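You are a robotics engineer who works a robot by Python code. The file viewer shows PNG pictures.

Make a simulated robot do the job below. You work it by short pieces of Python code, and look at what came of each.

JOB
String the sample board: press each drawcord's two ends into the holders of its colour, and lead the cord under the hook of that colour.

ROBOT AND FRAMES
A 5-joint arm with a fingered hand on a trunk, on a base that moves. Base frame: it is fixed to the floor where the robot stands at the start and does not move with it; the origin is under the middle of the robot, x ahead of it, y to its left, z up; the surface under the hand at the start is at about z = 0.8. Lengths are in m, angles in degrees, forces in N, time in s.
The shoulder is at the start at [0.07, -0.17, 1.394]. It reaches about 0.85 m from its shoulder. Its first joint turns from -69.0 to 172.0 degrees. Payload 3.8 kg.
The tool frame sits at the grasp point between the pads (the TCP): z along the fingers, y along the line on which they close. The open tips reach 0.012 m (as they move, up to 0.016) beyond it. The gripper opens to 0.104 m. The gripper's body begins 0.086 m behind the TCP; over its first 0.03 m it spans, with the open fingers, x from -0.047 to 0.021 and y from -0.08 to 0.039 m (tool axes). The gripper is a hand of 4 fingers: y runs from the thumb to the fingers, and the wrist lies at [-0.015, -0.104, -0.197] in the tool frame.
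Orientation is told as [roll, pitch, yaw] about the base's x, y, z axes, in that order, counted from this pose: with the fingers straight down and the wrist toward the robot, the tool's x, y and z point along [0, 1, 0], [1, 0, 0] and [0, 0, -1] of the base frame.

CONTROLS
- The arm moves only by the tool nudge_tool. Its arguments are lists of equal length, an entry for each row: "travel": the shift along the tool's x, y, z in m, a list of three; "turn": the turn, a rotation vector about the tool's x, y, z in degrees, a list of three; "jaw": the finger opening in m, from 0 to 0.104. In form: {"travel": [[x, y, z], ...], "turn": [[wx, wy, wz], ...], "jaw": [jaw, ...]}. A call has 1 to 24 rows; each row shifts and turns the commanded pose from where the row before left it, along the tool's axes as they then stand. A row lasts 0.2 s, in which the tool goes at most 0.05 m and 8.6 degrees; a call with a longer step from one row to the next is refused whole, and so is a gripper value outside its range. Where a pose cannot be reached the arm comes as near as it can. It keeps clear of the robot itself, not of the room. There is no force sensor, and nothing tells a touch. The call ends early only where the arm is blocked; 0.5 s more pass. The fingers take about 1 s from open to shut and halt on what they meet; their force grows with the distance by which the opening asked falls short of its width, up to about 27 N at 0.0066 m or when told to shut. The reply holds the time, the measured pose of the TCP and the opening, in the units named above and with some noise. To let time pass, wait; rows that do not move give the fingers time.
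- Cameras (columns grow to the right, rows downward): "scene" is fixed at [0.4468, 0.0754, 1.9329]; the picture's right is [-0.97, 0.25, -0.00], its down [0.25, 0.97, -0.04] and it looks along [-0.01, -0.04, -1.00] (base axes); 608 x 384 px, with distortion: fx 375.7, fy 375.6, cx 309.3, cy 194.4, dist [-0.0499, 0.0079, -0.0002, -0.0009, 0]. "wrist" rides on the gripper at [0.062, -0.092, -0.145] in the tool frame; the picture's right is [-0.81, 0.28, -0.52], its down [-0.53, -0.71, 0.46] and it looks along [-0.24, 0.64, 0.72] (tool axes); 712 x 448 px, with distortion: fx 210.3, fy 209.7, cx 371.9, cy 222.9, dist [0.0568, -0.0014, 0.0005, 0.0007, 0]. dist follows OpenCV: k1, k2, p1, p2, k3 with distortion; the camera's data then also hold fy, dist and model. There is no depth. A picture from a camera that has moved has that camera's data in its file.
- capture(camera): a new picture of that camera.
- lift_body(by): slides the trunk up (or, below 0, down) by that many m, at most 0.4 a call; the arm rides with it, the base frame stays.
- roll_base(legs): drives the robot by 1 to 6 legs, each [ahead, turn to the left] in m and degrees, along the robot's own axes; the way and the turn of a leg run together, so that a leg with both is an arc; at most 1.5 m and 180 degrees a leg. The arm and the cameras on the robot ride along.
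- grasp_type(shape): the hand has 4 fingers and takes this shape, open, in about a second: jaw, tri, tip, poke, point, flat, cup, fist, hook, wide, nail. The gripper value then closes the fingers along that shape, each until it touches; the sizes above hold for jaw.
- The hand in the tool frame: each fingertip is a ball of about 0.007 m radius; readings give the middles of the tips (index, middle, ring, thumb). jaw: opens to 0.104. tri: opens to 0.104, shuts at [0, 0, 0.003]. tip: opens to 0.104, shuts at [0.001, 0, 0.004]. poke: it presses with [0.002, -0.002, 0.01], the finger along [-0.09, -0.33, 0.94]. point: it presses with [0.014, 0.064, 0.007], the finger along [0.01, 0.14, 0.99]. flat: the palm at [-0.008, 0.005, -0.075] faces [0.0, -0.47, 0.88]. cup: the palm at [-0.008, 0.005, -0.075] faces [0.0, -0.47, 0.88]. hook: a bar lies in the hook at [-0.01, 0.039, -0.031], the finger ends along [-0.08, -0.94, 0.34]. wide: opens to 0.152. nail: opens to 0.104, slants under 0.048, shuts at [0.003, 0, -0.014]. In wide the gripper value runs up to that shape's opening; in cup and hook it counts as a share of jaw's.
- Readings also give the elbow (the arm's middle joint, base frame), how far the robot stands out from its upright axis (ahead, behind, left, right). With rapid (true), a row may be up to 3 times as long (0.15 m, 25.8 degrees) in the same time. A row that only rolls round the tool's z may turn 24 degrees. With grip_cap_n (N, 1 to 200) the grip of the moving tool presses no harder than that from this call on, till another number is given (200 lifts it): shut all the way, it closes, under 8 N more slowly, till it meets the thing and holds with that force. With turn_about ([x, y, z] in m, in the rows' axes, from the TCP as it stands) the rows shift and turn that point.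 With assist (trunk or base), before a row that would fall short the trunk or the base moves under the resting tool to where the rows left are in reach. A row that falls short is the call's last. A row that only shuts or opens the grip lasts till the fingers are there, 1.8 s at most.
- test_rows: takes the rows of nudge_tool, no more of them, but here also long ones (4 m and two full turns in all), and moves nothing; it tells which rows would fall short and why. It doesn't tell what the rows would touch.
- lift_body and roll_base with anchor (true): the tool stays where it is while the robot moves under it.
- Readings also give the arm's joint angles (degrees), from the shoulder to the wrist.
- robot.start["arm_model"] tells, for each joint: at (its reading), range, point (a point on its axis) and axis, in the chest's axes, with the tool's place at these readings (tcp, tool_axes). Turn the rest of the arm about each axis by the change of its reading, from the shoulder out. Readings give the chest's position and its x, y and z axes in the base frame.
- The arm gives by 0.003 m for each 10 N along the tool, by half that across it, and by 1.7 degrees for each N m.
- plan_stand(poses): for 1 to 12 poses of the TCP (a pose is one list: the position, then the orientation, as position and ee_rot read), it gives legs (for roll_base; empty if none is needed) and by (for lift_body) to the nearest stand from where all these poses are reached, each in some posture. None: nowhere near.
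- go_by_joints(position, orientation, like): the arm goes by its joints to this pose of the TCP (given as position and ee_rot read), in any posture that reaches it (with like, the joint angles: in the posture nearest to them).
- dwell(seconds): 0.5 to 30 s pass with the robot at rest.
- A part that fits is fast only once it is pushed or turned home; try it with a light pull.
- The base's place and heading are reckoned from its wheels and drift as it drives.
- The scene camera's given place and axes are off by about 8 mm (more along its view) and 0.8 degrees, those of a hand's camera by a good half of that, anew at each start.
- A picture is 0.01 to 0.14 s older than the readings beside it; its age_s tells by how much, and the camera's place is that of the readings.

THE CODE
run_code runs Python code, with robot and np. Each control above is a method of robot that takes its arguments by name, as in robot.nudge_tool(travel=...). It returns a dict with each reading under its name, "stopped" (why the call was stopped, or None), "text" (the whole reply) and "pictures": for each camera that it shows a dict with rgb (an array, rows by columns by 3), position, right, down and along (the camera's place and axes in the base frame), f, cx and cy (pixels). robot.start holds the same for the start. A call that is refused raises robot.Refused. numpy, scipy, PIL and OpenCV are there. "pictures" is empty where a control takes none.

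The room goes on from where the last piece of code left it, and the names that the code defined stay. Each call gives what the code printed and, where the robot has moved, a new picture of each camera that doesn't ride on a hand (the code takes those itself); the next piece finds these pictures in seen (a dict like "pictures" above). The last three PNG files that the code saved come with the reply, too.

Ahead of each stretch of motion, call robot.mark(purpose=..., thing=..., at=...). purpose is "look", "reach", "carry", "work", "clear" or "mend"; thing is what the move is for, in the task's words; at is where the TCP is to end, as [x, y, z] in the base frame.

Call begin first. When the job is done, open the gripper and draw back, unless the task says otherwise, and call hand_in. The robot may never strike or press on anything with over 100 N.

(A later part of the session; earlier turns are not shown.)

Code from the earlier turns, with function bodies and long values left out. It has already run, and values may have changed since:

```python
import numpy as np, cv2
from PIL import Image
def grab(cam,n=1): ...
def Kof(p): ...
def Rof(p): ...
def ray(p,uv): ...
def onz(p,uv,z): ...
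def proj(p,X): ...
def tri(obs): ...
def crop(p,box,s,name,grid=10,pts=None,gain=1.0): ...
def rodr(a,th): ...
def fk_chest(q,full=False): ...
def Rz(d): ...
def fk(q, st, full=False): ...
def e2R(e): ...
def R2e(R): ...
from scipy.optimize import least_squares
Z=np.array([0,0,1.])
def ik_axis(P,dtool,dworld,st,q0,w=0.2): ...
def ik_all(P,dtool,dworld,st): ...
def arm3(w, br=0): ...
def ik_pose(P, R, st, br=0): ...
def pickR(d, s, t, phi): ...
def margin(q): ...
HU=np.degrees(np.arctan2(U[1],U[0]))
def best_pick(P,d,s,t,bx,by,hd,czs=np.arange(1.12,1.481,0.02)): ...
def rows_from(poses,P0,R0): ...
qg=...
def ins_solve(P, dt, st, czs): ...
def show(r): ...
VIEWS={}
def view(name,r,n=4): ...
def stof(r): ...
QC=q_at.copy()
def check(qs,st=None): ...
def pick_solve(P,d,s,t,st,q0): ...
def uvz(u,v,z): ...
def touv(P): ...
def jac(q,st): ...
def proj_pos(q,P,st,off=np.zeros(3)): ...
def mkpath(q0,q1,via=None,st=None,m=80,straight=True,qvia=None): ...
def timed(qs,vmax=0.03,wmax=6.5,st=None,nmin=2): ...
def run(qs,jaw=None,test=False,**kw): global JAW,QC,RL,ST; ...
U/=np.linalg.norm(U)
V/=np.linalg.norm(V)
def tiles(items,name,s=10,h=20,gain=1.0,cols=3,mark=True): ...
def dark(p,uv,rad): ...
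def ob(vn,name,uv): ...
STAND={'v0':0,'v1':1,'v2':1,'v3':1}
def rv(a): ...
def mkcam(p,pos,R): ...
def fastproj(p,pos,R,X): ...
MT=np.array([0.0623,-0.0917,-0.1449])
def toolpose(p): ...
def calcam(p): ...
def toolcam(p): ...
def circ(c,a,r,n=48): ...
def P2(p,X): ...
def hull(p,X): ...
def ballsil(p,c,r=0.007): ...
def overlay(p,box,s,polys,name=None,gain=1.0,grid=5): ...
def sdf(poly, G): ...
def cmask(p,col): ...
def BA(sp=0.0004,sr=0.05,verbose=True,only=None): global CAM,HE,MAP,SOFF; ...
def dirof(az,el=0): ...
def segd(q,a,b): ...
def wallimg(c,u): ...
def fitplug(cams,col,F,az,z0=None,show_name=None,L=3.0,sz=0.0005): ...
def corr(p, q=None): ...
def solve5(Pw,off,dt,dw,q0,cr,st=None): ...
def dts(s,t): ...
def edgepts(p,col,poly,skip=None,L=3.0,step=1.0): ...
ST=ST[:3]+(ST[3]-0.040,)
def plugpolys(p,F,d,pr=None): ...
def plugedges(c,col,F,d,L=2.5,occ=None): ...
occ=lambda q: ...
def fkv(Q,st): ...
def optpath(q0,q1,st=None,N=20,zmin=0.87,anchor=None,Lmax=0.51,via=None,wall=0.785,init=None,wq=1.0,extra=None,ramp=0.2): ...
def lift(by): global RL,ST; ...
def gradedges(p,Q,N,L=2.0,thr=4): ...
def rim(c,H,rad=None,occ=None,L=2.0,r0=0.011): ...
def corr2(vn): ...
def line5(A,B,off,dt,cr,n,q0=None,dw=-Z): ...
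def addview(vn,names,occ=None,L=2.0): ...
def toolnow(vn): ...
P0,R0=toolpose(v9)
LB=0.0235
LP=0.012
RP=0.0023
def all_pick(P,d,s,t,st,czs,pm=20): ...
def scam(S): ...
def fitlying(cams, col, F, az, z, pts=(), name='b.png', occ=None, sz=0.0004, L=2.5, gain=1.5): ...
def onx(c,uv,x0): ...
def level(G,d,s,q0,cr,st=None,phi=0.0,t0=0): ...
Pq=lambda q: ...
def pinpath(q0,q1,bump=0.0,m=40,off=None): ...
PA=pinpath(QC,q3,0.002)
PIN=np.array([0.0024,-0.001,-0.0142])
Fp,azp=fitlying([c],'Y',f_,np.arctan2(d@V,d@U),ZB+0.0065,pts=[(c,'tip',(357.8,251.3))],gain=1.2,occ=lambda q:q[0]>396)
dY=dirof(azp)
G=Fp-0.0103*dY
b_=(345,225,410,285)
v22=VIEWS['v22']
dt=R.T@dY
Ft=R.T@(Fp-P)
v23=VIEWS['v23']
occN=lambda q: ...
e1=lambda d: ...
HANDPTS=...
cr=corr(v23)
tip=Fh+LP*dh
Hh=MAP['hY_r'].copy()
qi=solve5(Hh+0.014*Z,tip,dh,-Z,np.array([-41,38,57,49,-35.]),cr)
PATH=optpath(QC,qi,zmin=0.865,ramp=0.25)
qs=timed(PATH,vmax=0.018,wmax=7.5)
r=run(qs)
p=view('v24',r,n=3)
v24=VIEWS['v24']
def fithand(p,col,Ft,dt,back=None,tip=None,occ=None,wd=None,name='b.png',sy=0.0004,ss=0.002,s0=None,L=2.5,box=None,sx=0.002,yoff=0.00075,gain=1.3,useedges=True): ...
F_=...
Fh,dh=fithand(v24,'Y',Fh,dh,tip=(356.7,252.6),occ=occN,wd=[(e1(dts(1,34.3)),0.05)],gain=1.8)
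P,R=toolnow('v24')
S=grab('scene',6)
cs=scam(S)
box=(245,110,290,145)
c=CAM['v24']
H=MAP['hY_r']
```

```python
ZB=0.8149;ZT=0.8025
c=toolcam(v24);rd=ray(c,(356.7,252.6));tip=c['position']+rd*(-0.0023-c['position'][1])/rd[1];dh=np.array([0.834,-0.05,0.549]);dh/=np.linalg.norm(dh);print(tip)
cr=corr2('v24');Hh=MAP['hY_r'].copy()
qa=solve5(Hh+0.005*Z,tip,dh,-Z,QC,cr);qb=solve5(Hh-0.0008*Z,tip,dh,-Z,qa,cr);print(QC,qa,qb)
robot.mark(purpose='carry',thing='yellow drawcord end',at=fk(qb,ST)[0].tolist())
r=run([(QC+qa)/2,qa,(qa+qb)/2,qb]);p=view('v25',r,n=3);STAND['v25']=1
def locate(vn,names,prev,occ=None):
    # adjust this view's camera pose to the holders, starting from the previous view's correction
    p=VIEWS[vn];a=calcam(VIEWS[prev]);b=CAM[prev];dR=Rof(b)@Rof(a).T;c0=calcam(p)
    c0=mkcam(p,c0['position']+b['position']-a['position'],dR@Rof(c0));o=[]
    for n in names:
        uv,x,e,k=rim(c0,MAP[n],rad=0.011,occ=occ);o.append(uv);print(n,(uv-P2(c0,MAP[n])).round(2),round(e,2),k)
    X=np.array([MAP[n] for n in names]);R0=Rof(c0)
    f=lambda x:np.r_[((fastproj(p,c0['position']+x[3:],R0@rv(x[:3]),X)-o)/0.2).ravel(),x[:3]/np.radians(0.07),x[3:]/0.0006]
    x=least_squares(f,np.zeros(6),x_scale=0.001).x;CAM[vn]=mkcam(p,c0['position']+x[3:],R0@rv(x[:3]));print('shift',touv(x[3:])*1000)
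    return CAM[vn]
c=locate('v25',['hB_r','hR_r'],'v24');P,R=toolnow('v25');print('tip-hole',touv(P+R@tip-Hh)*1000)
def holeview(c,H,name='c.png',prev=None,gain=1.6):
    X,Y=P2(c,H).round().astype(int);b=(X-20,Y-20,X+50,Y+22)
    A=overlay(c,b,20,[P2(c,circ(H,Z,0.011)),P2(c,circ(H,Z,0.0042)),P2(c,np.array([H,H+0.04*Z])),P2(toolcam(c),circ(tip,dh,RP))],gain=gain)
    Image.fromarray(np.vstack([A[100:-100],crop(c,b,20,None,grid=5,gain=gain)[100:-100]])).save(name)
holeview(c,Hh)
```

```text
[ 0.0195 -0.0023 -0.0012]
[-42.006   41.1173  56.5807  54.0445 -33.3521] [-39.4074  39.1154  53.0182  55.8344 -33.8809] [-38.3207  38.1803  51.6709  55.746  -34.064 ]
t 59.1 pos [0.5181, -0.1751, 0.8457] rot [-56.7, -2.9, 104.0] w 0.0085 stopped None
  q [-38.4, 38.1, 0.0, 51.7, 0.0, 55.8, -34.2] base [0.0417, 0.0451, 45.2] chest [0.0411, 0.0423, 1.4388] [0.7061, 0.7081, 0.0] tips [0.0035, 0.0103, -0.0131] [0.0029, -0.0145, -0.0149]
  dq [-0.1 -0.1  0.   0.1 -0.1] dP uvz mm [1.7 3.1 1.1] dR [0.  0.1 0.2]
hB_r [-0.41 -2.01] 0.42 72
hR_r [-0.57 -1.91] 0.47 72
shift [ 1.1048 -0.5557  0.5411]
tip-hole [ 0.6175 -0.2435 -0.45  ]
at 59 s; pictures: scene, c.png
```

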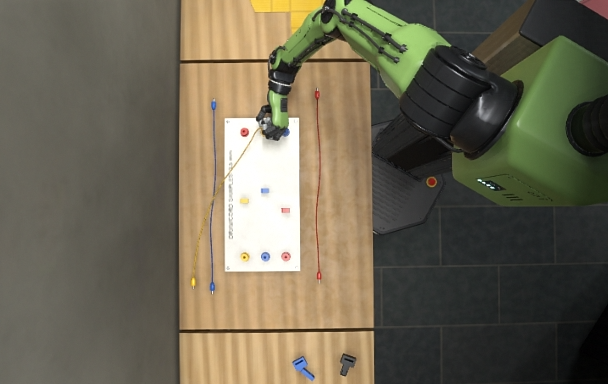

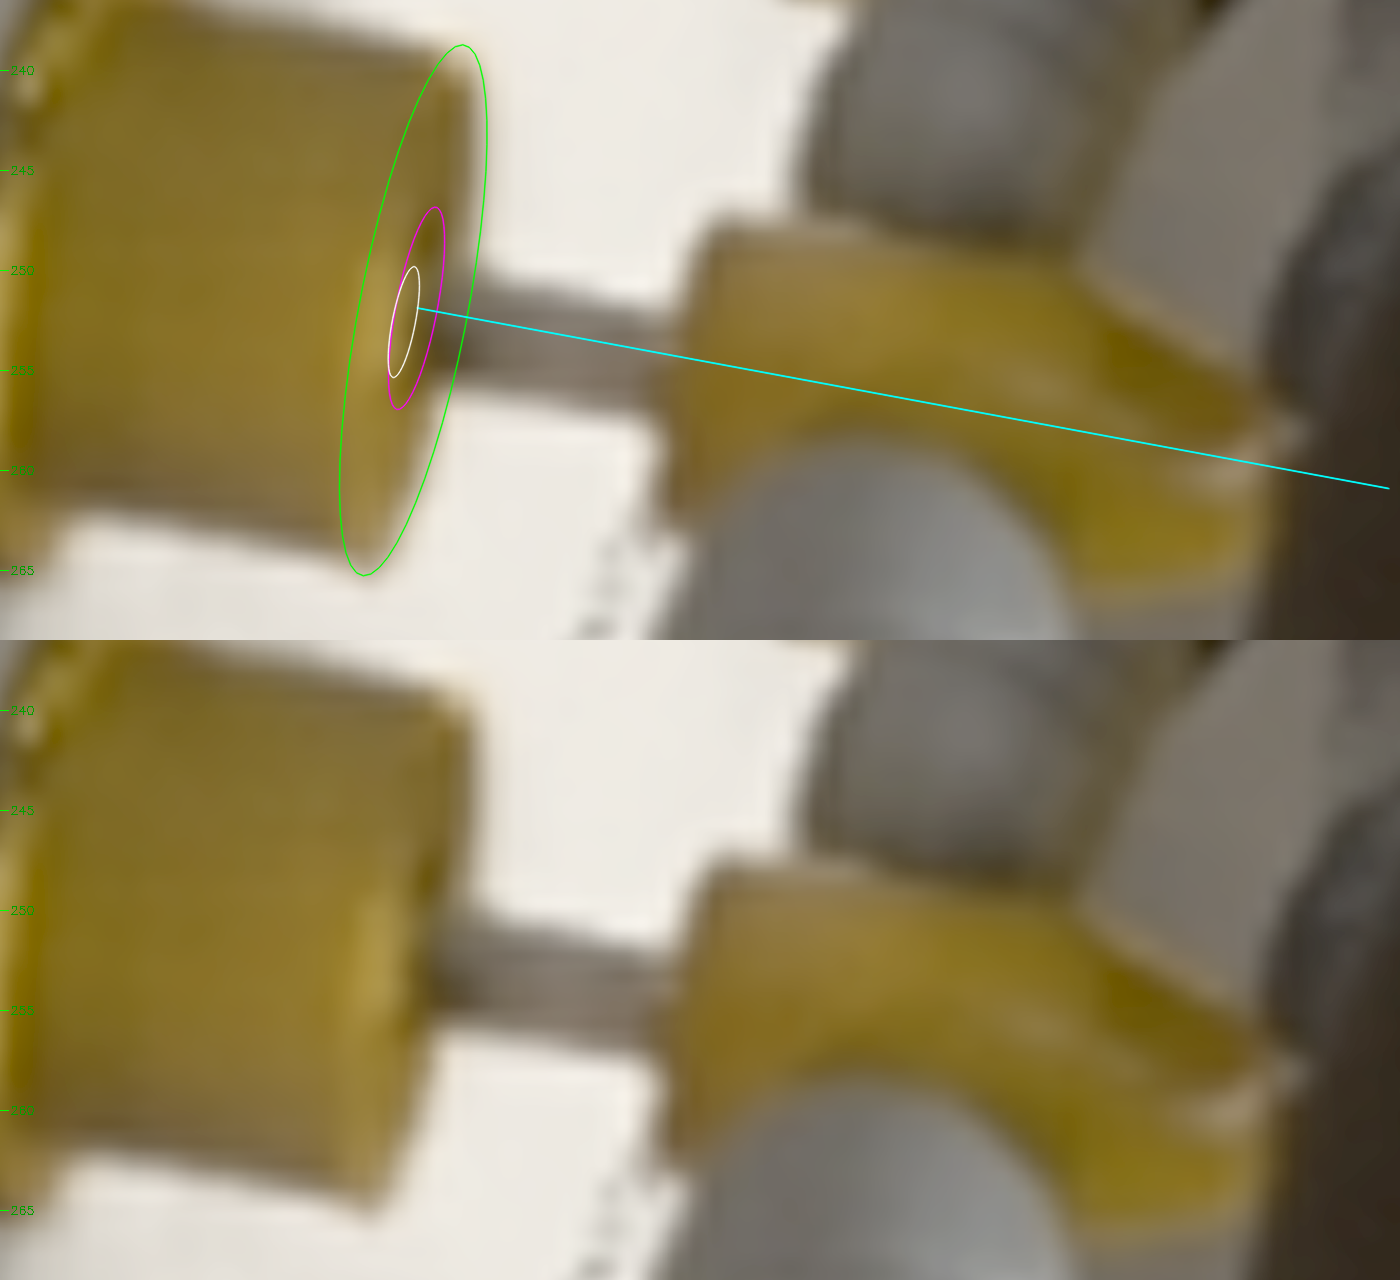

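```python
def tipw(q,cr,off): 
    p,R=fk(q,ST);return p+cr[0]+cr[1]@R@off
def sidevec(c,H):
    w=H-c['position'];w[2]=0;w/=np.linalg.norm(w);return w,np.cross(Z,w)
w_,l_=sidevec(c,Hh);print(touv(w_),touv(l_),P2(c,Hh+0.001*l_)-P2(c,Hh))
A=tipw(QC,cr,tip)
q=solve5(A-0.0025*Z+0.0005*l_,tip,dh,-Z,QC,cr)
robot.mark(purpose='work',thing='yellow drawcord end',at=(fk(q,ST)[0]-0.009*Z).tolist())
r=run([(QC+q)/2,q]);p=view('v26',r,n=3);STAND['v26']=1
def pair(a,b,box=(335,232,405,275),s=18,name='c.png',gain=1.6):
    Image.fromarray(np.vstack([crop(VIEWS[x],box,s,None,grid=5,gain=gain) for x in (a,b)])).save(name)
pair('v25','v26')
```

```text
[0.4849 0.8746 0.    ] [-0.8746  0.4849  0.    ] [ 0.2311 -1.2021]
t 60.0 pos [0.5156, -0.1733, 0.8425] rot [-56.9, -2.8, 103.3] w 0.0084 stopped None
  q [-37.8, 37.6, 0.0, 51.1, 0.0, 55.6, -34.4] base [0.0417, 0.0451, 45.2] chest [0.0407, 0.0423, 1.4389] [0.7061, 0.7081, 0.0002] tips [0.003, 0.0102, -0.0134] [0.0029, -0.0145, -0.0149]
  dq [ 0.1 -0.2 -0.1 -0.1 -0.2] dP uvz mm [-0.8  4.   0.4] dR [-0.  -0.2  0. ]
at 60 s; pictures: scene, c.png
```

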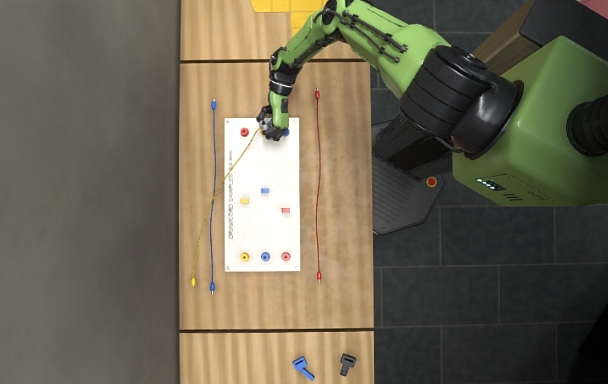

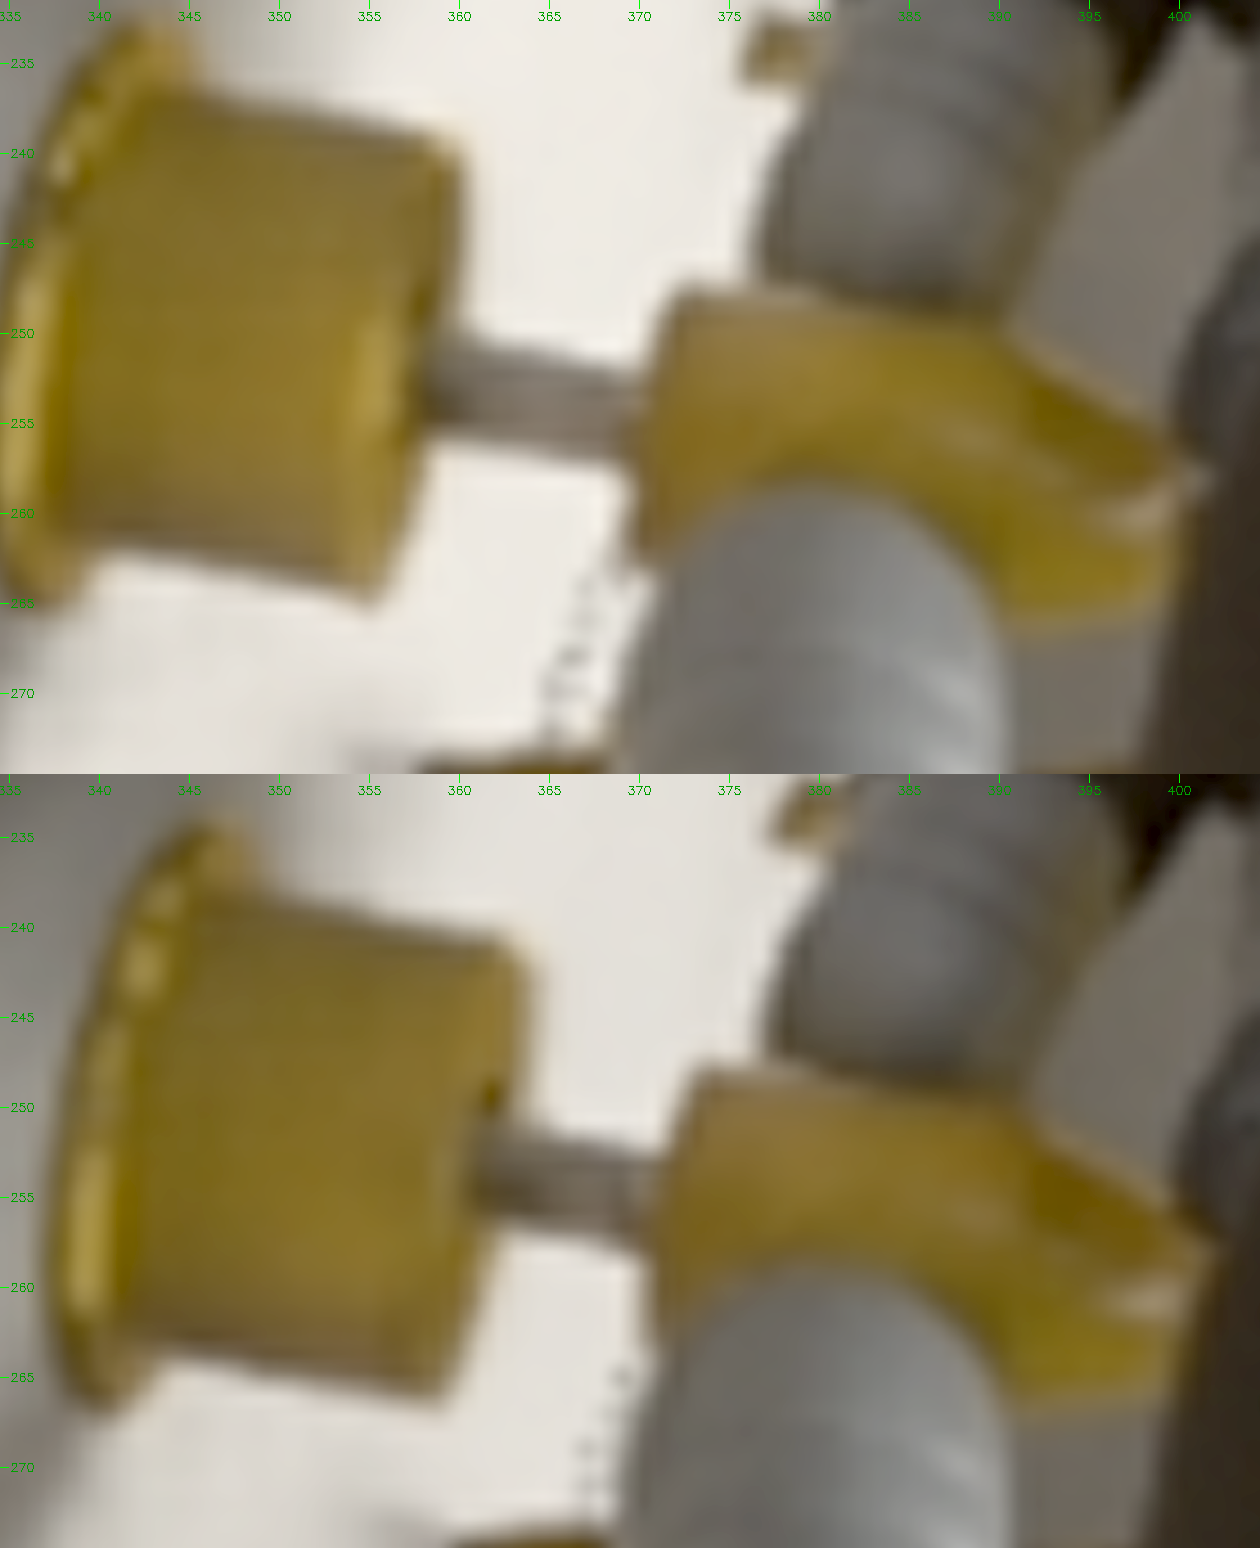

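```python
A=tipw(QC,cr,tip)
q=solve5(A-0.003*Z,tip,dh,-Z,QC,cr)
r=run([(QC+q)/2,q]);p=view('v27',r,n=3);STAND['v27']=1
pair('v26','v27')
```

```text
t 60.7 pos [0.5169, -0.175, 0.8395] rot [-56.6, -2.8, 102.9] w 0.0078 stopped None
  q [-37.5, 37.3, 0.0, 50.7, 0.0, 55.4, -34.4] base [0.0417, 0.0451, 45.2] chest [0.0406, 0.0423, 1.4388] [0.7061, 0.7081, 0.0003] tips [0.0028, 0.0095, -0.0136] [0.0015, -0.0147, -0.0153]
  dq [-0.2  0.   0.3 -0.3 -0.1] dP uvz mm [0.8 2.8 0.4] dR [-0.1  0.1  0.2]
at 61 s; pictures: scene, c.png
```

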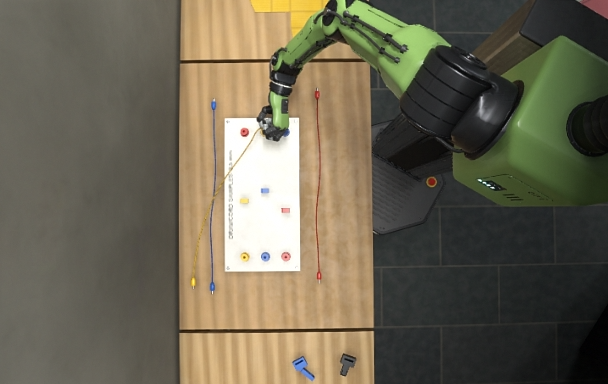

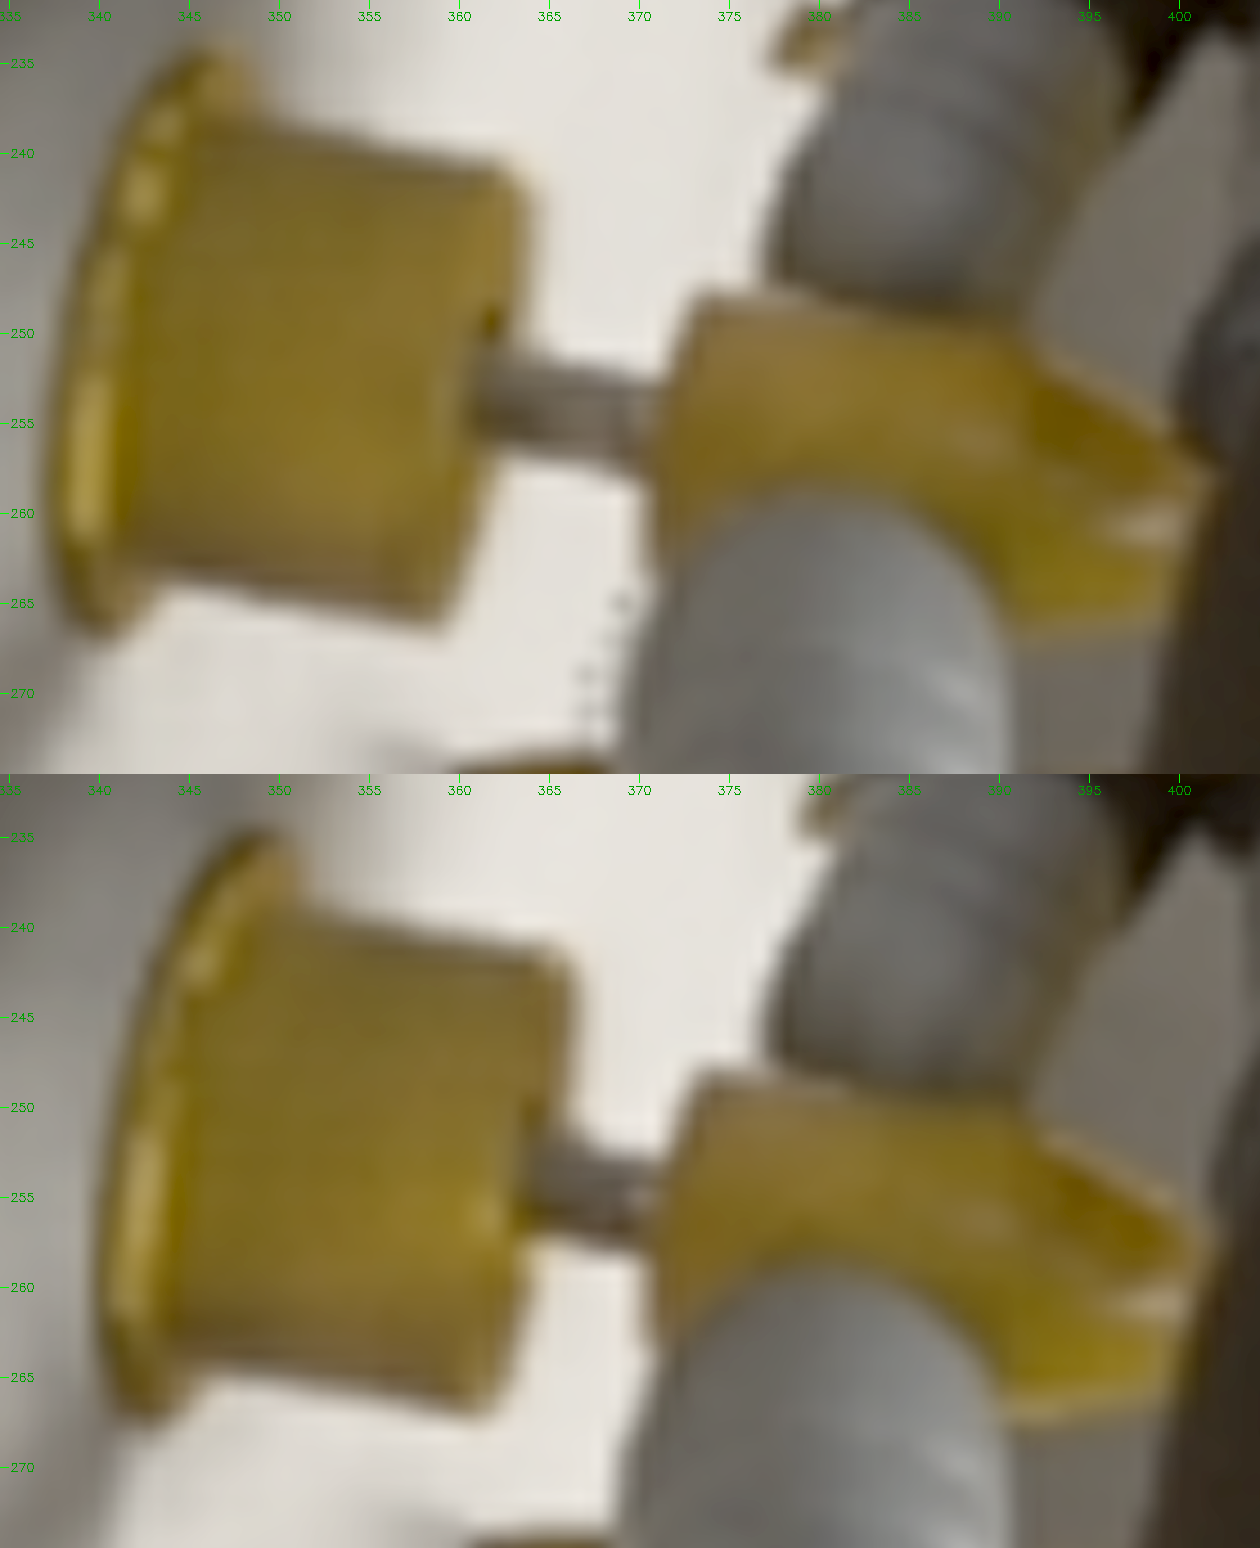

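```python
A=tipw(QC,cr,tip)
qs=line5(A,A-0.008*Z,tip,dh,cr,4)
r=run(qs,grip_cap_n=14);p=view('v28',r,n=3);STAND['v28']=1
pair('v27','v28')
```

```text
t 61.9 pos [0.5161, -0.1744, 0.834] rot [-56.9, -2.8, 101.2] w 0.0073 stopped None
  q [-35.8, 36.1, 0.0, 48.5, 0.0, 55.7, -34.7] base [0.0417, 0.0451, 45.2] chest [0.0402, 0.0429, 1.4371] [0.7061, 0.7081, 0.0005] tips [0.004, 0.0089, -0.0146] [0.0023, -0.0125, -0.0146]
  dq [-0.1  0.   0.2 -0.1 -0.1] dP uvz mm [-0.3  3.5  2.9] dR [-0.  -0.2  0.1]
at 62 s; pictures: scene, c.png
```

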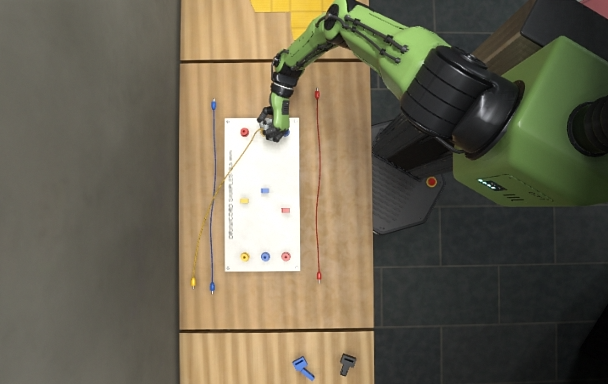

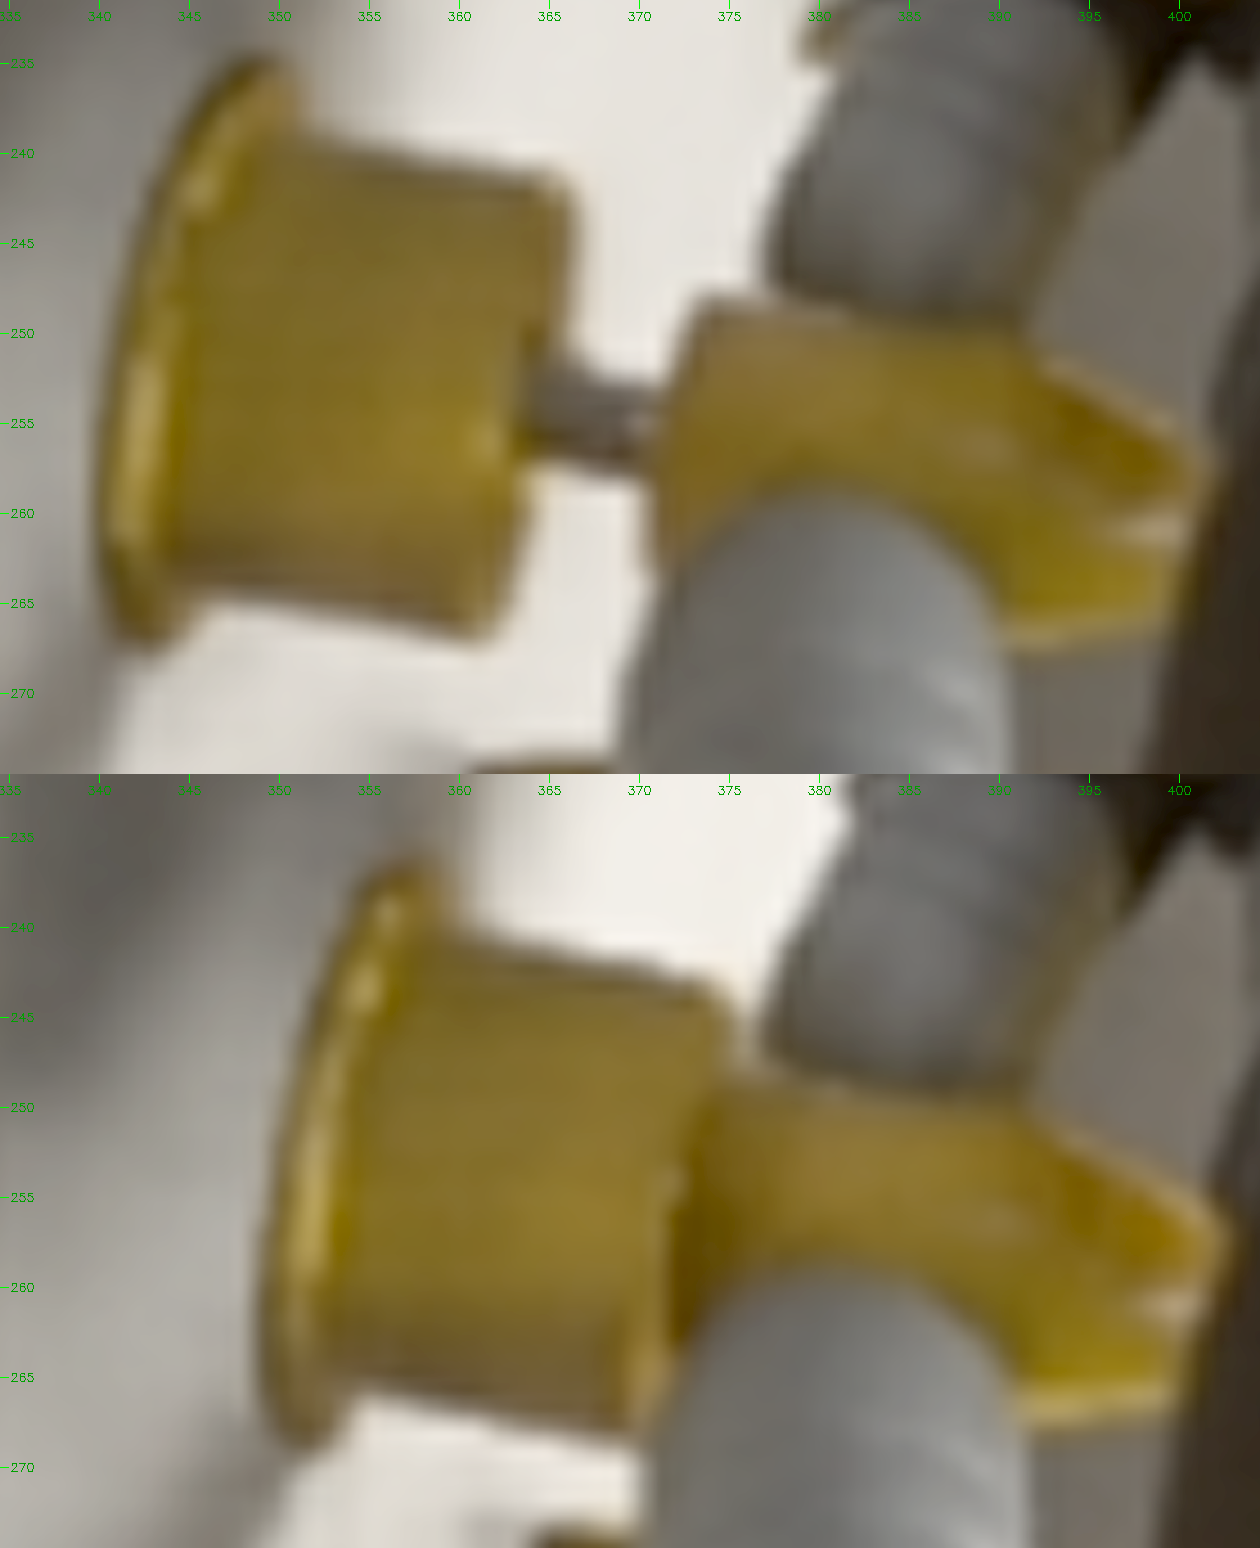

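```python
A=tipw(QC,cr,tip)
qs=line5(A,A-0.0025*Z,tip,dh,cr,2)
r=run(qs);p=view('v29',r,n=3);STAND['v29']=1
qs=line5(A-0.0025*Z,A+0.0035*Z,tip,dh,cr,3)
r=run(qs);p=view('v30',r,n=3);STAND['v30']=1
pair('v29','v30')
```

```text
t 62.8 pos [0.5164, -0.1758, 0.8314] rot [-56.4, -3.0, 100.7] w 0.0076 stopped None
  q [-35.5, 36.0, 0.0, 48.1, 0.0, 55.6, -34.2] base [0.0417, 0.0451, 45.2] chest [0.0399, 0.0423, 1.4399] [0.7062, 0.708, 0.0009] tips [0.0039, 0.0098, -0.0133] [0.0002, -0.014, -0.0146]
  dq [-0.3  0.3  0.5 -0.2  0.5] dP uvz mm [0.3 2.3 2.8] dR [0.1 0.4 0.1]
t 63.9 pos [0.5154, -0.1749, 0.8347] rot [-56.6, -2.9, 101.8] w 0.0068 stopped None
  q [-36.6, 36.6, 0.0, 49.6, 0.0, 55.3, -34.6] base [0.0417, 0.0451, 45.2] chest [0.0416, 0.0407, 1.4369] [0.7059, 0.7083, -0.0002] tips [0.0033, 0.0091, -0.0137] [0.0042, -0.0141, -0.0147]
  dq [-0.2  0.   0.4 -0.4 -0.1] dP uvz mm [-0.8  2.7  0.1] dR [-0.   0.2  0. ]
at 64 s; pictures: scene, c.png
```

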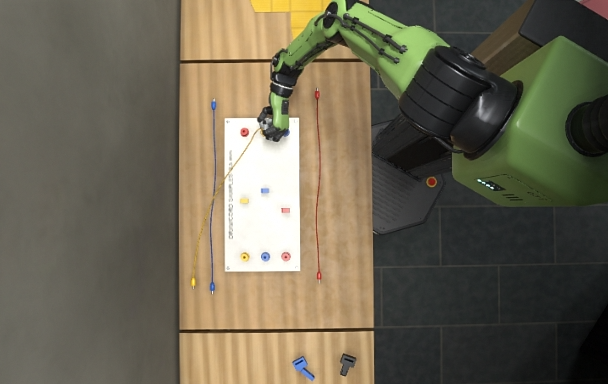

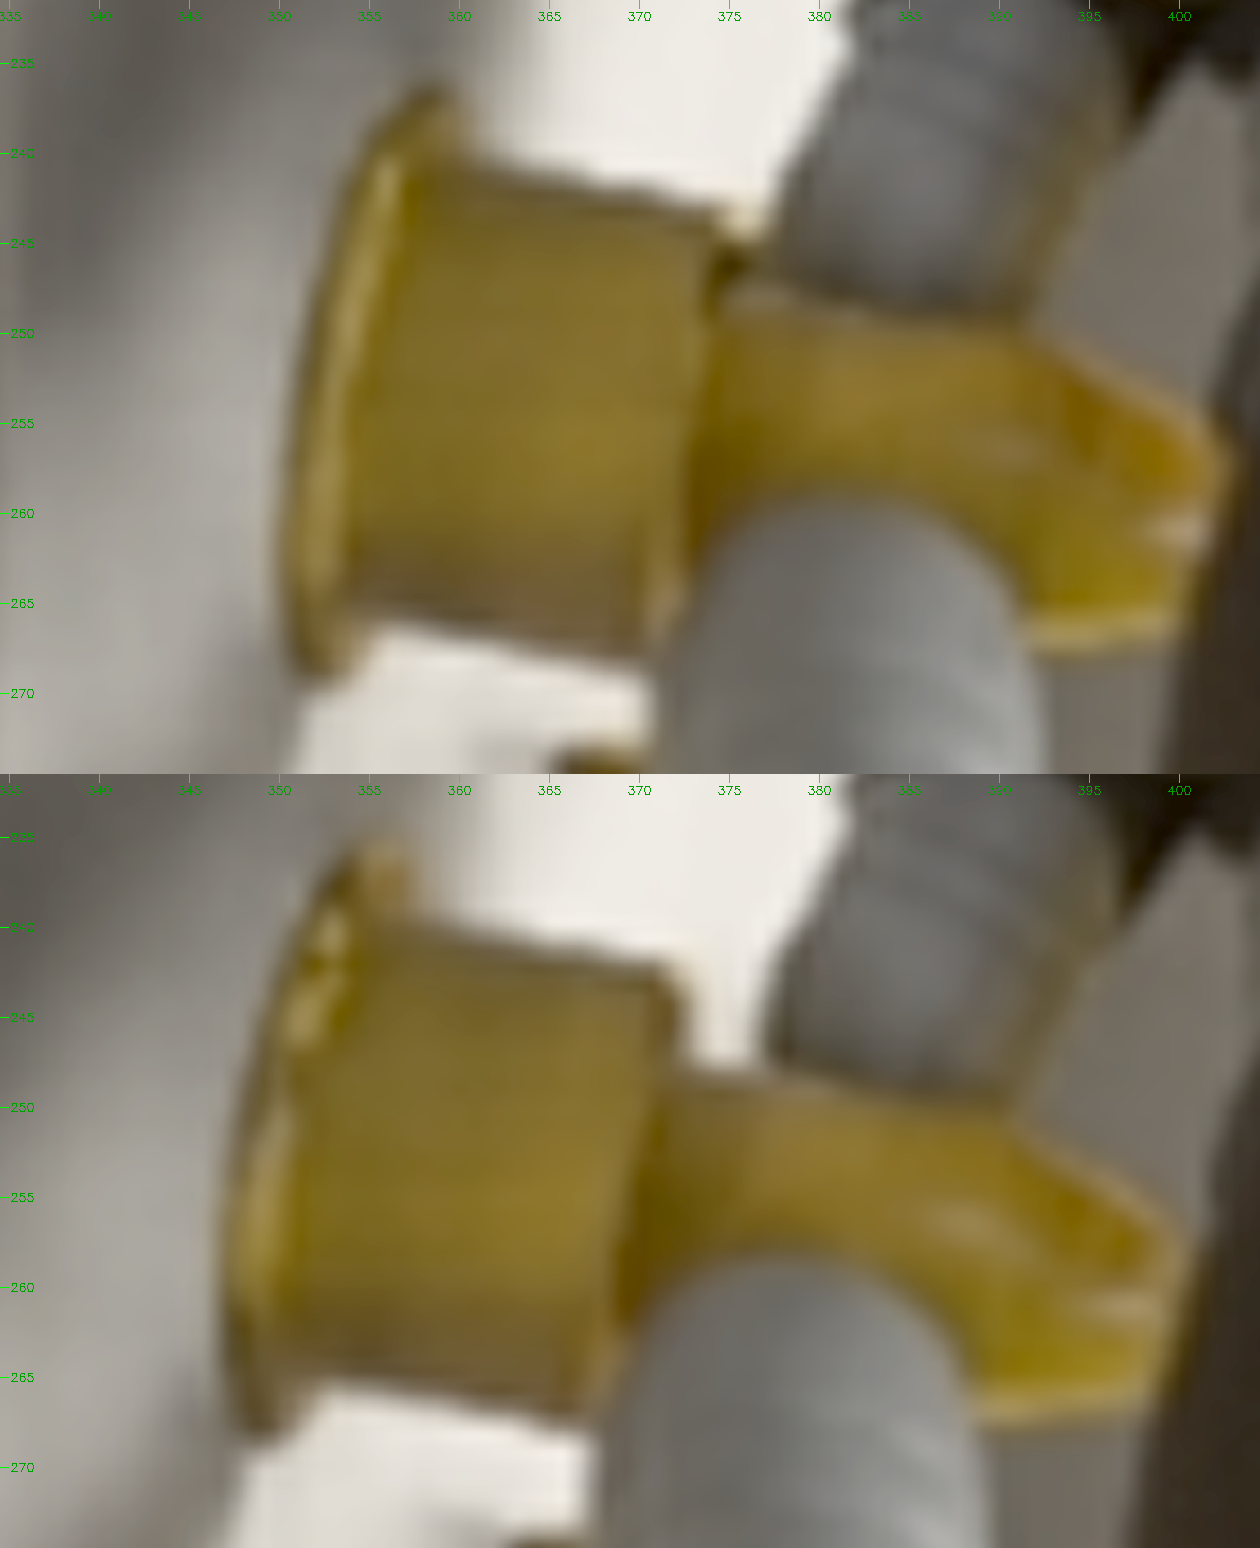

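```python
BA(sp=0.0007,sr=0.08,only='hc')
def wallimg(c,u,kind):
    vv,zz=np.meshgrid(np.arange(-0.5,0.3,0.002),np.arange(1.05,0.84,-0.002))
    X=u*U+vv[...,None]*V+zz[...,None]*Z
    q=P2(c,X).astype(np.float32);I=cv2.GaussianBlur(c['f32'],(0,0),1.5)+1
    g=np.log(I[...,0]/I[...,2]) if kind else np.log(I.mean(2))
    m=np.ones(g.shape,np.float32)
    cv2.fillPoly(m,[np.array([[335,360],[335,270],[365,215],[425,160],[460,155],[520,170],[712,165],[712,448],[560,448],[470,300],[420,335]])],0)
    dep=(X-c['position'])@c['along']
    I=cv2.remap(g,q[...,0],q[...,1],cv2.INTER_LINEAR);M=cv2.remap(m,q[...,0],q[...,1],cv2.INTER_LINEAR)*(dep>0.03)>0.999
    M=M.astype(np.float32);bl=lambda a,s:cv2.GaussianBlur(a*M,(0,0),s)/(cv2.GaussianBlur(M,(0,0),s)+1e-6)
    H=bl(I,1.5)-bl(I,8);M=cv2.erode(M,np.ones((7,7)))>0
    return H*M,M
us=np.arange(0.79,0.851,0.005);print(us)
for a,b in [('v4','v5'),('v3','v4'),('v3','v5'),('v8','v4'),('v8','v3'),('v9','v5')]:
  for kind in (0,1):
    o=[]
    for u in us:
        A,Ma=wallimg(CAM[a],u,kind);B,Mb=wallimg(CAM[b],u,kind);m=Ma&Mb;o.append(np.corrcoef(A[m],B[m])[0,1] if m.sum()>50 else np.nan)
    print(a,b,kind,np.round(o,2),m.sum())
for uv in [(126,0),(187,70),(245,137)]:
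    c=CAM['v8'];d=ray(c,uv);print(touv(c['position']+d*(1.405-c['position']@V)/(d@V)))
for uv in [(0,68),(84,91.5)]:print(touv(onz(CAM['v1'],uv,0)))
for uv in [(357,42),(374,1)]:
    c=CAM['v1'];d=ray(c,uv);print(touv(c['position']+d*(1.405-c['position']@V)/(d@V)))
S=grab('scene',6);cs=scam(S);crop(S,(172,230,232,305),14,'a.png',grid=5)
print(touv(onz(cs,(178.8,283),ZT)))
```

```text
cost 62.09916630464488 126
he [-0.4342 -0.047   0.2244] [-2.5031 -1.1738 -1.2564] sd [0.0816 0.1233 0.1133] [0.4743 0.4372 0.5772]
sc [-0.646   0.5794  0.5288] [-5.2123 -3.2842 25.1002]
so {0: array([ 0.0007, -0.0026, -0.0031]), 1: array([0., 0., 0.])} z [0.8308 0.8147]
v0 [ 0.07 -0.    0.05] [ 0.4  -0.34 -0.57]
v1 [-0.06  0.05  0.  ] [0.43 0.52 0.14]
v11 [-0.02 -0.02 -0.  ] [ 0.04  0.41 -0.24]
v2 [ 0.08 -0.03  0.01] [ 0.07 -0.17 -0.15]
v24 [ 0.03 -0.03 -0.  ] [-1.03 -0.91 -0.16]
v3 [-0.02 -0.   -0.  ] [-0.06  0.15  0.21]
v4 [-0.01  0.01 -0.01] [ 0.1   0.04 -0.3 ]
v5 [-0.01  0.02 -0.  ] [ 0.49  0.22 -0.  ]
v8 [-0.03  0.05 -0.02] [ 0.1  -0.66  1.  ]
v9 [-0.02 -0.01 -0.01] [-0.25 -0.05  0.43]
c_fl [0.6583 0.3772 0.8147] []
c_fr [ 0.6569 -0.0911  0.8148] [('s', [0.1, 0.4])]
c_nl [0.4291 0.3771 0.8147] []
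c_nr [ 0.4288 -0.0916  0.8147] []
hB_l [0.5338 0.3329 0.8308] []
hB_r [ 0.4711 -0.0474  0.8309] []
hR_l [0.4715 0.3325 0.8308] []
hR_r [ 0.5952 -0.047   0.8308] []
hY_l [0.5956 0.3327 0.8309] [('v9', [-0.3, 0.4])]
hY_r [ 0.5332 -0.0469  0.8308] []
[0.79  0.795 0.8   0.805 0.81  0.815 0.82  0.825 0.83  0.835 0.84  0.845 0.85 ]
v4 v5 0 [ 0.24  0.15  0.03 -0.09 -0.16 -0.18 -0.17 -0.18 -0.16 -0.12 -0.1  -0.07 -0.03] 3616
v4 v5 1 [0.08 0.13 0.18 0.2  0.23 0.26 0.27 0.28 0.29 0.29 0.28 0.27 0.25] 3616
v3 v4 0 [0.59 0.55 0.47 0.33 0.2  0.15 0.13 0.12 0.12 0.12 0.12 0.13 0.14] 4503
v3 v4 1 [0.26 0.27 0.27 0.24 0.2  0.17 0.14 0.11 0.1  0.08 0.07 0.06 0.05] 4503
v3 v5 0 [ 0.41  0.38  0.34  0.27  0.21  0.17  0.12  0.08  0.05  0.03  0.02  0.   -0.01] 3235
v3 v5 1 [ 0.2   0.33  0.43  0.47  0.44  0.35  0.22  0.09 -0.03 -0.12 -0.18 -0.22 -0.23] 3235
v8 v4 0 [ 0.42  0.3   0.13  0.01 -0.02  0.02  0.08  0.16  0.21  0.24  0.26  0.28  0.28] 2832
v8 v4 1 [-0.09 -0.03  0.05  0.1   0.12  0.1   0.08  0.05  0.03  0.02 -0.01 -0.04 -0.05] 2832
v8 v3 0 [0.54 0.46 0.34 0.26 0.28 0.31 0.32 0.32 0.31 0.3  0.27 0.24 0.2 ] 5470
v8 v3 1 [0.26 0.34 0.43 0.51 0.53 0.5  0.44 0.36 0.28 0.22 0.17 0.13 0.09] 5470
v9 v5 0 [0.24 0.14 0.08 0.05 0.05 0.05 0.05 0.05 0.03 0.03 0.04 0.05 0.08] 2407
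v9 v5 1 [ 0.08  0.3   0.49  0.6   0.61  0.52  0.38  0.22  0.06 -0.06 -0.14 -0.18 -0.19] 2407
[0.8142 1.405  1.4009]
[0.8177 1.405  1.1664]
[0.8232 1.405  0.8221]
[-0.3879  1.3898  0.    ]
[-0.1997  1.3945  0.    ]
[0.8139 1.405  0.7694]
[0.8155 1.405  0.922 ]
[0.8009 0.4147 0.8025]
at 64 s; pictures: a.png
```

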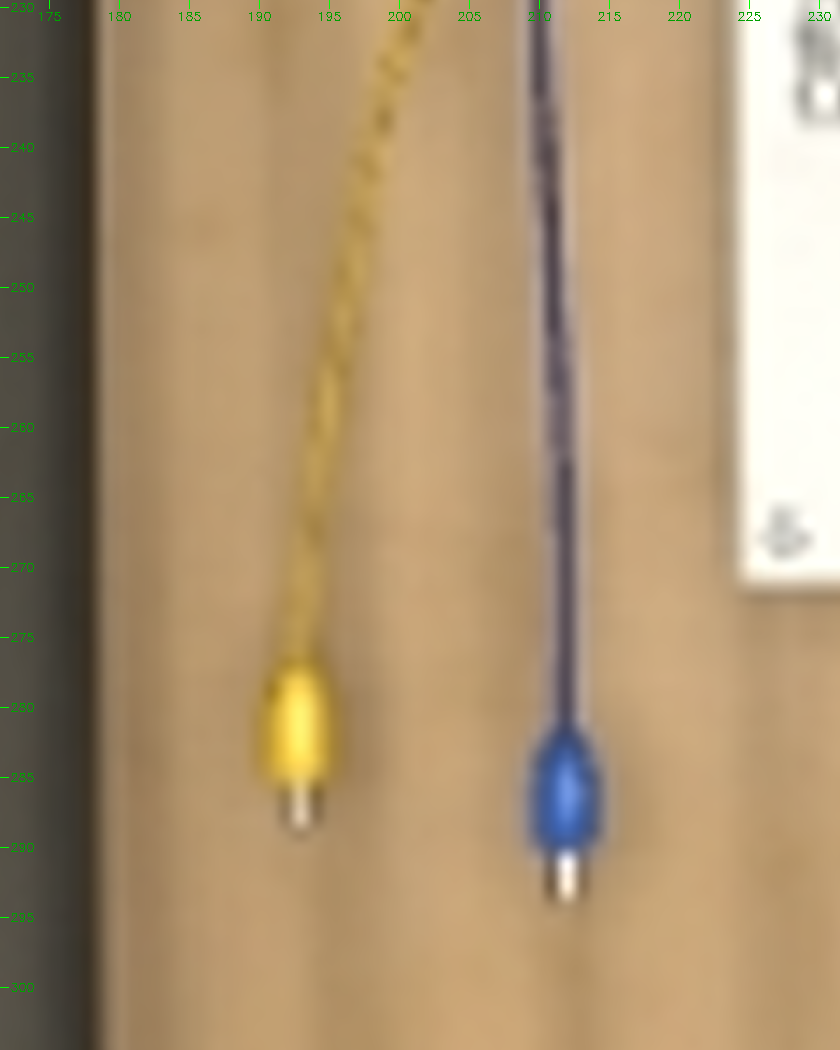

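```python
b=onz(cs,(192.9,276.8),ZT+0.0065);t_=onz(cs,(193,288.5),ZT+0.0065);print(touv(b),touv(t_))
PYl=t_-0.0215*V
def ins_list(H,t,s,st,czs):
    dt=dts(s,t);ya=np.arange(-180,181,2.)
    y=np.stack([np.cos(np.radians(ya)),np.sin(np.radians(ya)),0*ya],-1)
    e=np.array([0,1,0.]);T=np.stack([dt,e,np.cross(dt,e)],-1)
    R=np.stack([0*y-Z,y,np.cross(-Z,y)],-1)@T.T;out=[]
    Pp=H+0.009*Z-R@PIN
    for br in (0,1):
        q,res,E=ik_pose(Pp[None],R[None],(st[0],st[1],st[2],czs[:,None]),br)
        ok=(margin(q)>4)&(q[...,2]>20)&(E[...,2]>0.93);x=(res[:,:-1]*res[:,1:]<=0)&ok[:,:-1]&ok[:,1:]
        for i,j in zip(*np.nonzero(x)): out.append((round(float(czs[i]),2),round(ya[j]-HU),q[i,j].round(0).tolist(),touv(Pp[j]+R[j]@MT).round(3).tolist()))
    return out
def drive(st,legs):
    x,y,h=st[:3]
    for a,tn in legs:
        t=np.radians(tn);hr=np.radians(h)
        if abs(t)<1e-6:x+=a*np.cos(hr);y+=a*np.sin(hr)
        else:x+=a/t*(np.sin(hr+t)-np.sin(hr));y-=a/t*(np.cos(hr+t)-np.cos(hr))
        h+=tn
    return (x,y,h,st[3])
def summ(P,az,s,t,st,pm=6):
    o=all_pick(P,dirof(np.radians(az)),s,t,st,np.arange(1.16,1.481,0.02),pm)
    o=[x for x in o if x[2][2]>=22]
    return [(float(x[0]),int(x[1]),x[2].astype(int).tolist()) for x in sorted(o,key=lambda x:abs(x[1]))[:3]]
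for legs in [[],[[0.06,0]],[[0.12,15]],[[0.18,25]],[[0,30],[0.15,0]],[[0,30],[0.2,0],[0,-20]]]:
    st=drive(ST,legs);print(legs,touv(np.array([st[0],st[1],0])).round(3),round(st[2]-HU))
    for az in (80,85,90):print('   Yl',az,summ(PYl,az,1,32,st))
    print('   Bl',summ(uvz(0.696,0.425,0.81),90,1,32,st))
    print('   ins',ins_list(MAP['hY_l'],33,1,st,np.array([1.32,1.40])))
```

```text
[0.7553 0.3947 0.809 ] [0.7552 0.4303 0.809 ]
[] [0.029 0.048 0.   ] 60
   Yl 80 [(1.2, 0, [33, 25, 60, -52, 75]), (1.18, 1, [33, 26, 64, -55, 75]), (1.22, -1, [33, 25, 55, -48, 75])]
   Yl 85 [(1.3, 0, [41, 22, 25, -23, 68]), (1.28, 1, [36, 23, 37, -30, 69]), (1.26, 2, [34, 24, 45, -35, 70])]
   Yl 90 []
   Bl [(1.32, 0, [30, 19, 43, -29, 68]), (1.28, 1, [27, 20, 56, -38, 69]), (1.3, 1, [28, 19, 50, -34, 68])]
   ins [(1.32, 99, [-4.0, 20.0, 90.0, -24.0, -46.0], [0.468, 0.222, 0.861]), (1.4, 99, [1.0, 16.0, 69.0, -7.0, -50.0], [0.468, 0.222, 0.861])]
[[0.06, 0]] [0.06 0.1  0.  ] 60
   Yl 80 [(1.26, 0, [20, 27, 67, -47, 81]), (1.24, 1, [19, 28, 71, -50, 81]), (1.28, -1, [21, 26, 62, -44, 81])]
   Yl 85 [(1.36, 0, [29, 23, 32, -19, 73]), (1.34, 1, [25, 24, 43, -25, 74]), (1.32, 2, [22, 24, 51, -30, 75])]
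   Yl 90 [(1.36, 5, [28, 23, 31, -12, 68])]
   Bl [(1.34, 0, [17, 21, 59, -32, 73]), (1.36, 0, [19, 20, 52, -27, 72]), (1.32, 1, [15, 22, 65, -36, 73])]
   ins [(1.32, 101, [-15.0, 24.0, 99.0, -22.0, -42.0], [0.472, 0.217, 0.861]), (1.4, 101, [-10.0, 19.0, 79.0, -6.0, -48.0], [0.472, 0.217, 0.861])]
[[0.12, 15]] [0.076 0.158 0.   ] 75
   Yl 80 [(1.34, 0, [-7, 43, 66, -32, 112]), (1.32, 1, [-10, 45, 72, -36, 114]), (1.36, -1, [-4, 41, 60, -28, 109])]
   Yl 85 [(1.38, 0, [-2, 39, 52, -19, 103]), (1.4, 0, [3, 37, 43, -14, 100]), (1.36, 1, [-5, 41, 59, -23, 106])]
   Yl 90 [(1.4, 2, [3, 37, 41, -8, 96]), (1.36, 3, [-5, 41, 57, -18, 102]), (1.38, 3, [-2, 39, 50, -13, 99])]
   Bl [(1.32, 0, [-16, 45, 81, -35, 111]), (1.34, 0, [-13, 42, 77, -32, 107]), (1.3, 1, [-18, 47, 86, -38, 113])]
   ins [(1.32, 149, [-45.0, 59.0, 83.0, 35.0, -26.0], [0.599, 0.164, 0.861]), (1.4, 129, [-34.0, 40.0, 75.0, 25.0, -32.0], [0.541, 0.173, 0.861])]
[[0.18, 25]] [0.084 0.218 0.   ] 85
   Yl 80 [(1.44, -6, [-9, 40, 31, -2, 121])]
   Yl 85 [(1.42, -5, [-16, 43, 40, -3, 122]), (1.44, -5, [-7, 40, 26, 5, 116]), (1.36, -6, [-32, 53, 63, -14, 138])]
   Yl 90 [(1.4, -4, [-21, 46, 47, -2, 123]), (1.42, -4, [-14, 43, 36, 3, 117]), (1.38, -5, [-27, 49, 54, -6, 129])]
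   Bl []
   ins [(1.32, 171, [-56.0, 59.0, 63.0, 67.0, -36.0], [0.662, 0.178, 0.861]), (1.4, -37, [11.0, 33.0, 37.0, -110.0, 75.0], [0.61, 0.501, 0.861]), (1.4, 149, [-44.0, 43.0, 56.0, 56.0, -35.0], [0.599, 0.164, 0.861])]
[[0, 30], [0.15, 0]] [0.03  0.198 0.   ] 90
   Yl 80 [(1.38, -2, [-17, 49, 36, -6, 132]), (1.32, -3, [-37, 60, 59, -16, 152]), (1.34, -3, [-31, 56, 53, -13, 145])]
   Yl 85 [(1.38, -1, [-16, 48, 32, 1, 127]), (1.36, -2, [-24, 52, 42, -4, 135]), (1.34, -3, [-30, 56, 50, -7, 142])]
   Yl 90 [(1.38, 0, [-12, 48, 25, 9, 121]), (1.36, -1, [-22, 51, 38, 3, 130]), (1.34, -2, [-29, 55, 47, -1, 137])]
   Bl [(1.42, -5, [-16, 44, 35, 2, 123]), (1.38, -6, [-28, 50, 54, -7, 134]), (1.4, -6, [-23, 47, 46, -3, 129])]
   ins [(1.32, 167, [-49.0, 56.0, 45.0, 77.0, -31.0], [0.651, 0.173, 0.861]), (1.4, 147, [-36.0, 43.0, 36.0, 66.0, -30.0], [0.593, 0.164, 0.861])]
[[0, 30], [0.2, 0], [0, -20]] [0.031 0.248 0.   ] 70
   Yl 80 [(1.38, 2, [0, 41, 44, -12, 103]), (1.4, 2, [6, 38, 33, -5, 98]), (1.34, 3, [-8, 46, 59, -21, 110])]
   Yl 85 [(1.2, 5, [-40, 79, 88, -30, 148]), (1.34, 5, [-9, 46, 57, -15, 106]), (1.36, 5, [-5, 43, 50, -11, 102])]
   Yl 90 [(1.2, 1, [-44, 84, 84, -20, 153])]
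   Bl [(1.22, 1, [-41, 77, 96, -32, 146]), (1.34, 2, [-17, 46, 71, -20, 108]), (1.36, 2, [-14, 43, 66, -17, 105])]
   ins [(1.32, 145, [-46.0, 60.0, 72.0, 47.0, -25.0], [0.587, 0.164, 0.861]), (1.4, 125, [-34.0, 43.0, 65.0, 35.0, -29.0], [0.53, 0.177, 0.861])]
at 64 s; pictures: none, as the robot has not moved
```

```python
cr=corr2('v25')
P0,R0=fk(QC,ST);zh=R0[:,2].copy();zh[2]=0;zh/=np.linalg.norm(zh)
qa=proj_pos(QC,P0-0.028*zh+0.014*Z,ST)
st2=ST[:3]+(1.275,)
G=PYl.copy();G[2]=ZT+0.0085
qg=solve5(G-0.012*U,PIN,dts(1,31),dirof(np.radians(83)),np.array([34,24,47,-38,72.]),cr,st2);print(qg,np.degrees(np.arcsin(fk(qg,ST)[1][2,1])))
HANDPTS[1]=[0.016,0.055,-0.04]
PB=optpath(qa,qg,zmin=0.91,ramp=0.2,wall=0.785);print(check(PB[::8]));print(PB[::8].round(0))
PA=np.vstack([mkpath(QC,qa,m=8),PB[1:]])
qs=np.vstack([timed(PA[:9],vmax=0.011),timed(PB,vmax=0.04,wmax=7.5)[1:]]);print(len(qs),run(np.vstack([[QC],qs]),test=True))
robot.mark(purpose='clear',thing='yellow drawcord end',at=fk(qa,ST)[0].tolist())
r=run(np.vstack([[QC],timed(PA[:9],vmax=0.011)]),jaw=[0.026]*(1+len(timed(PA[:9],vmax=0.011))))
p=view('v31',r,n=3);STAND['v31']=1;crop(p,(290,190,430,320),9,'a.png',gain=1.4)
```

```text
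Traceback (most recent call last):
  File "code68", line 2, in <module>
    cr=corr2('v25')
  File "code33", line 5, in corr2
    c=CAM[vn];Rc=Rof(c)@rv(HE[:3]).T;pos=c['position']-Rc@HE[3:];R=Rc@MR.T;P=pos-R@MT
      ~~~^^^^
KeyError: 'v25'
at 64 s; pictures: none, as the robot has not moved
```

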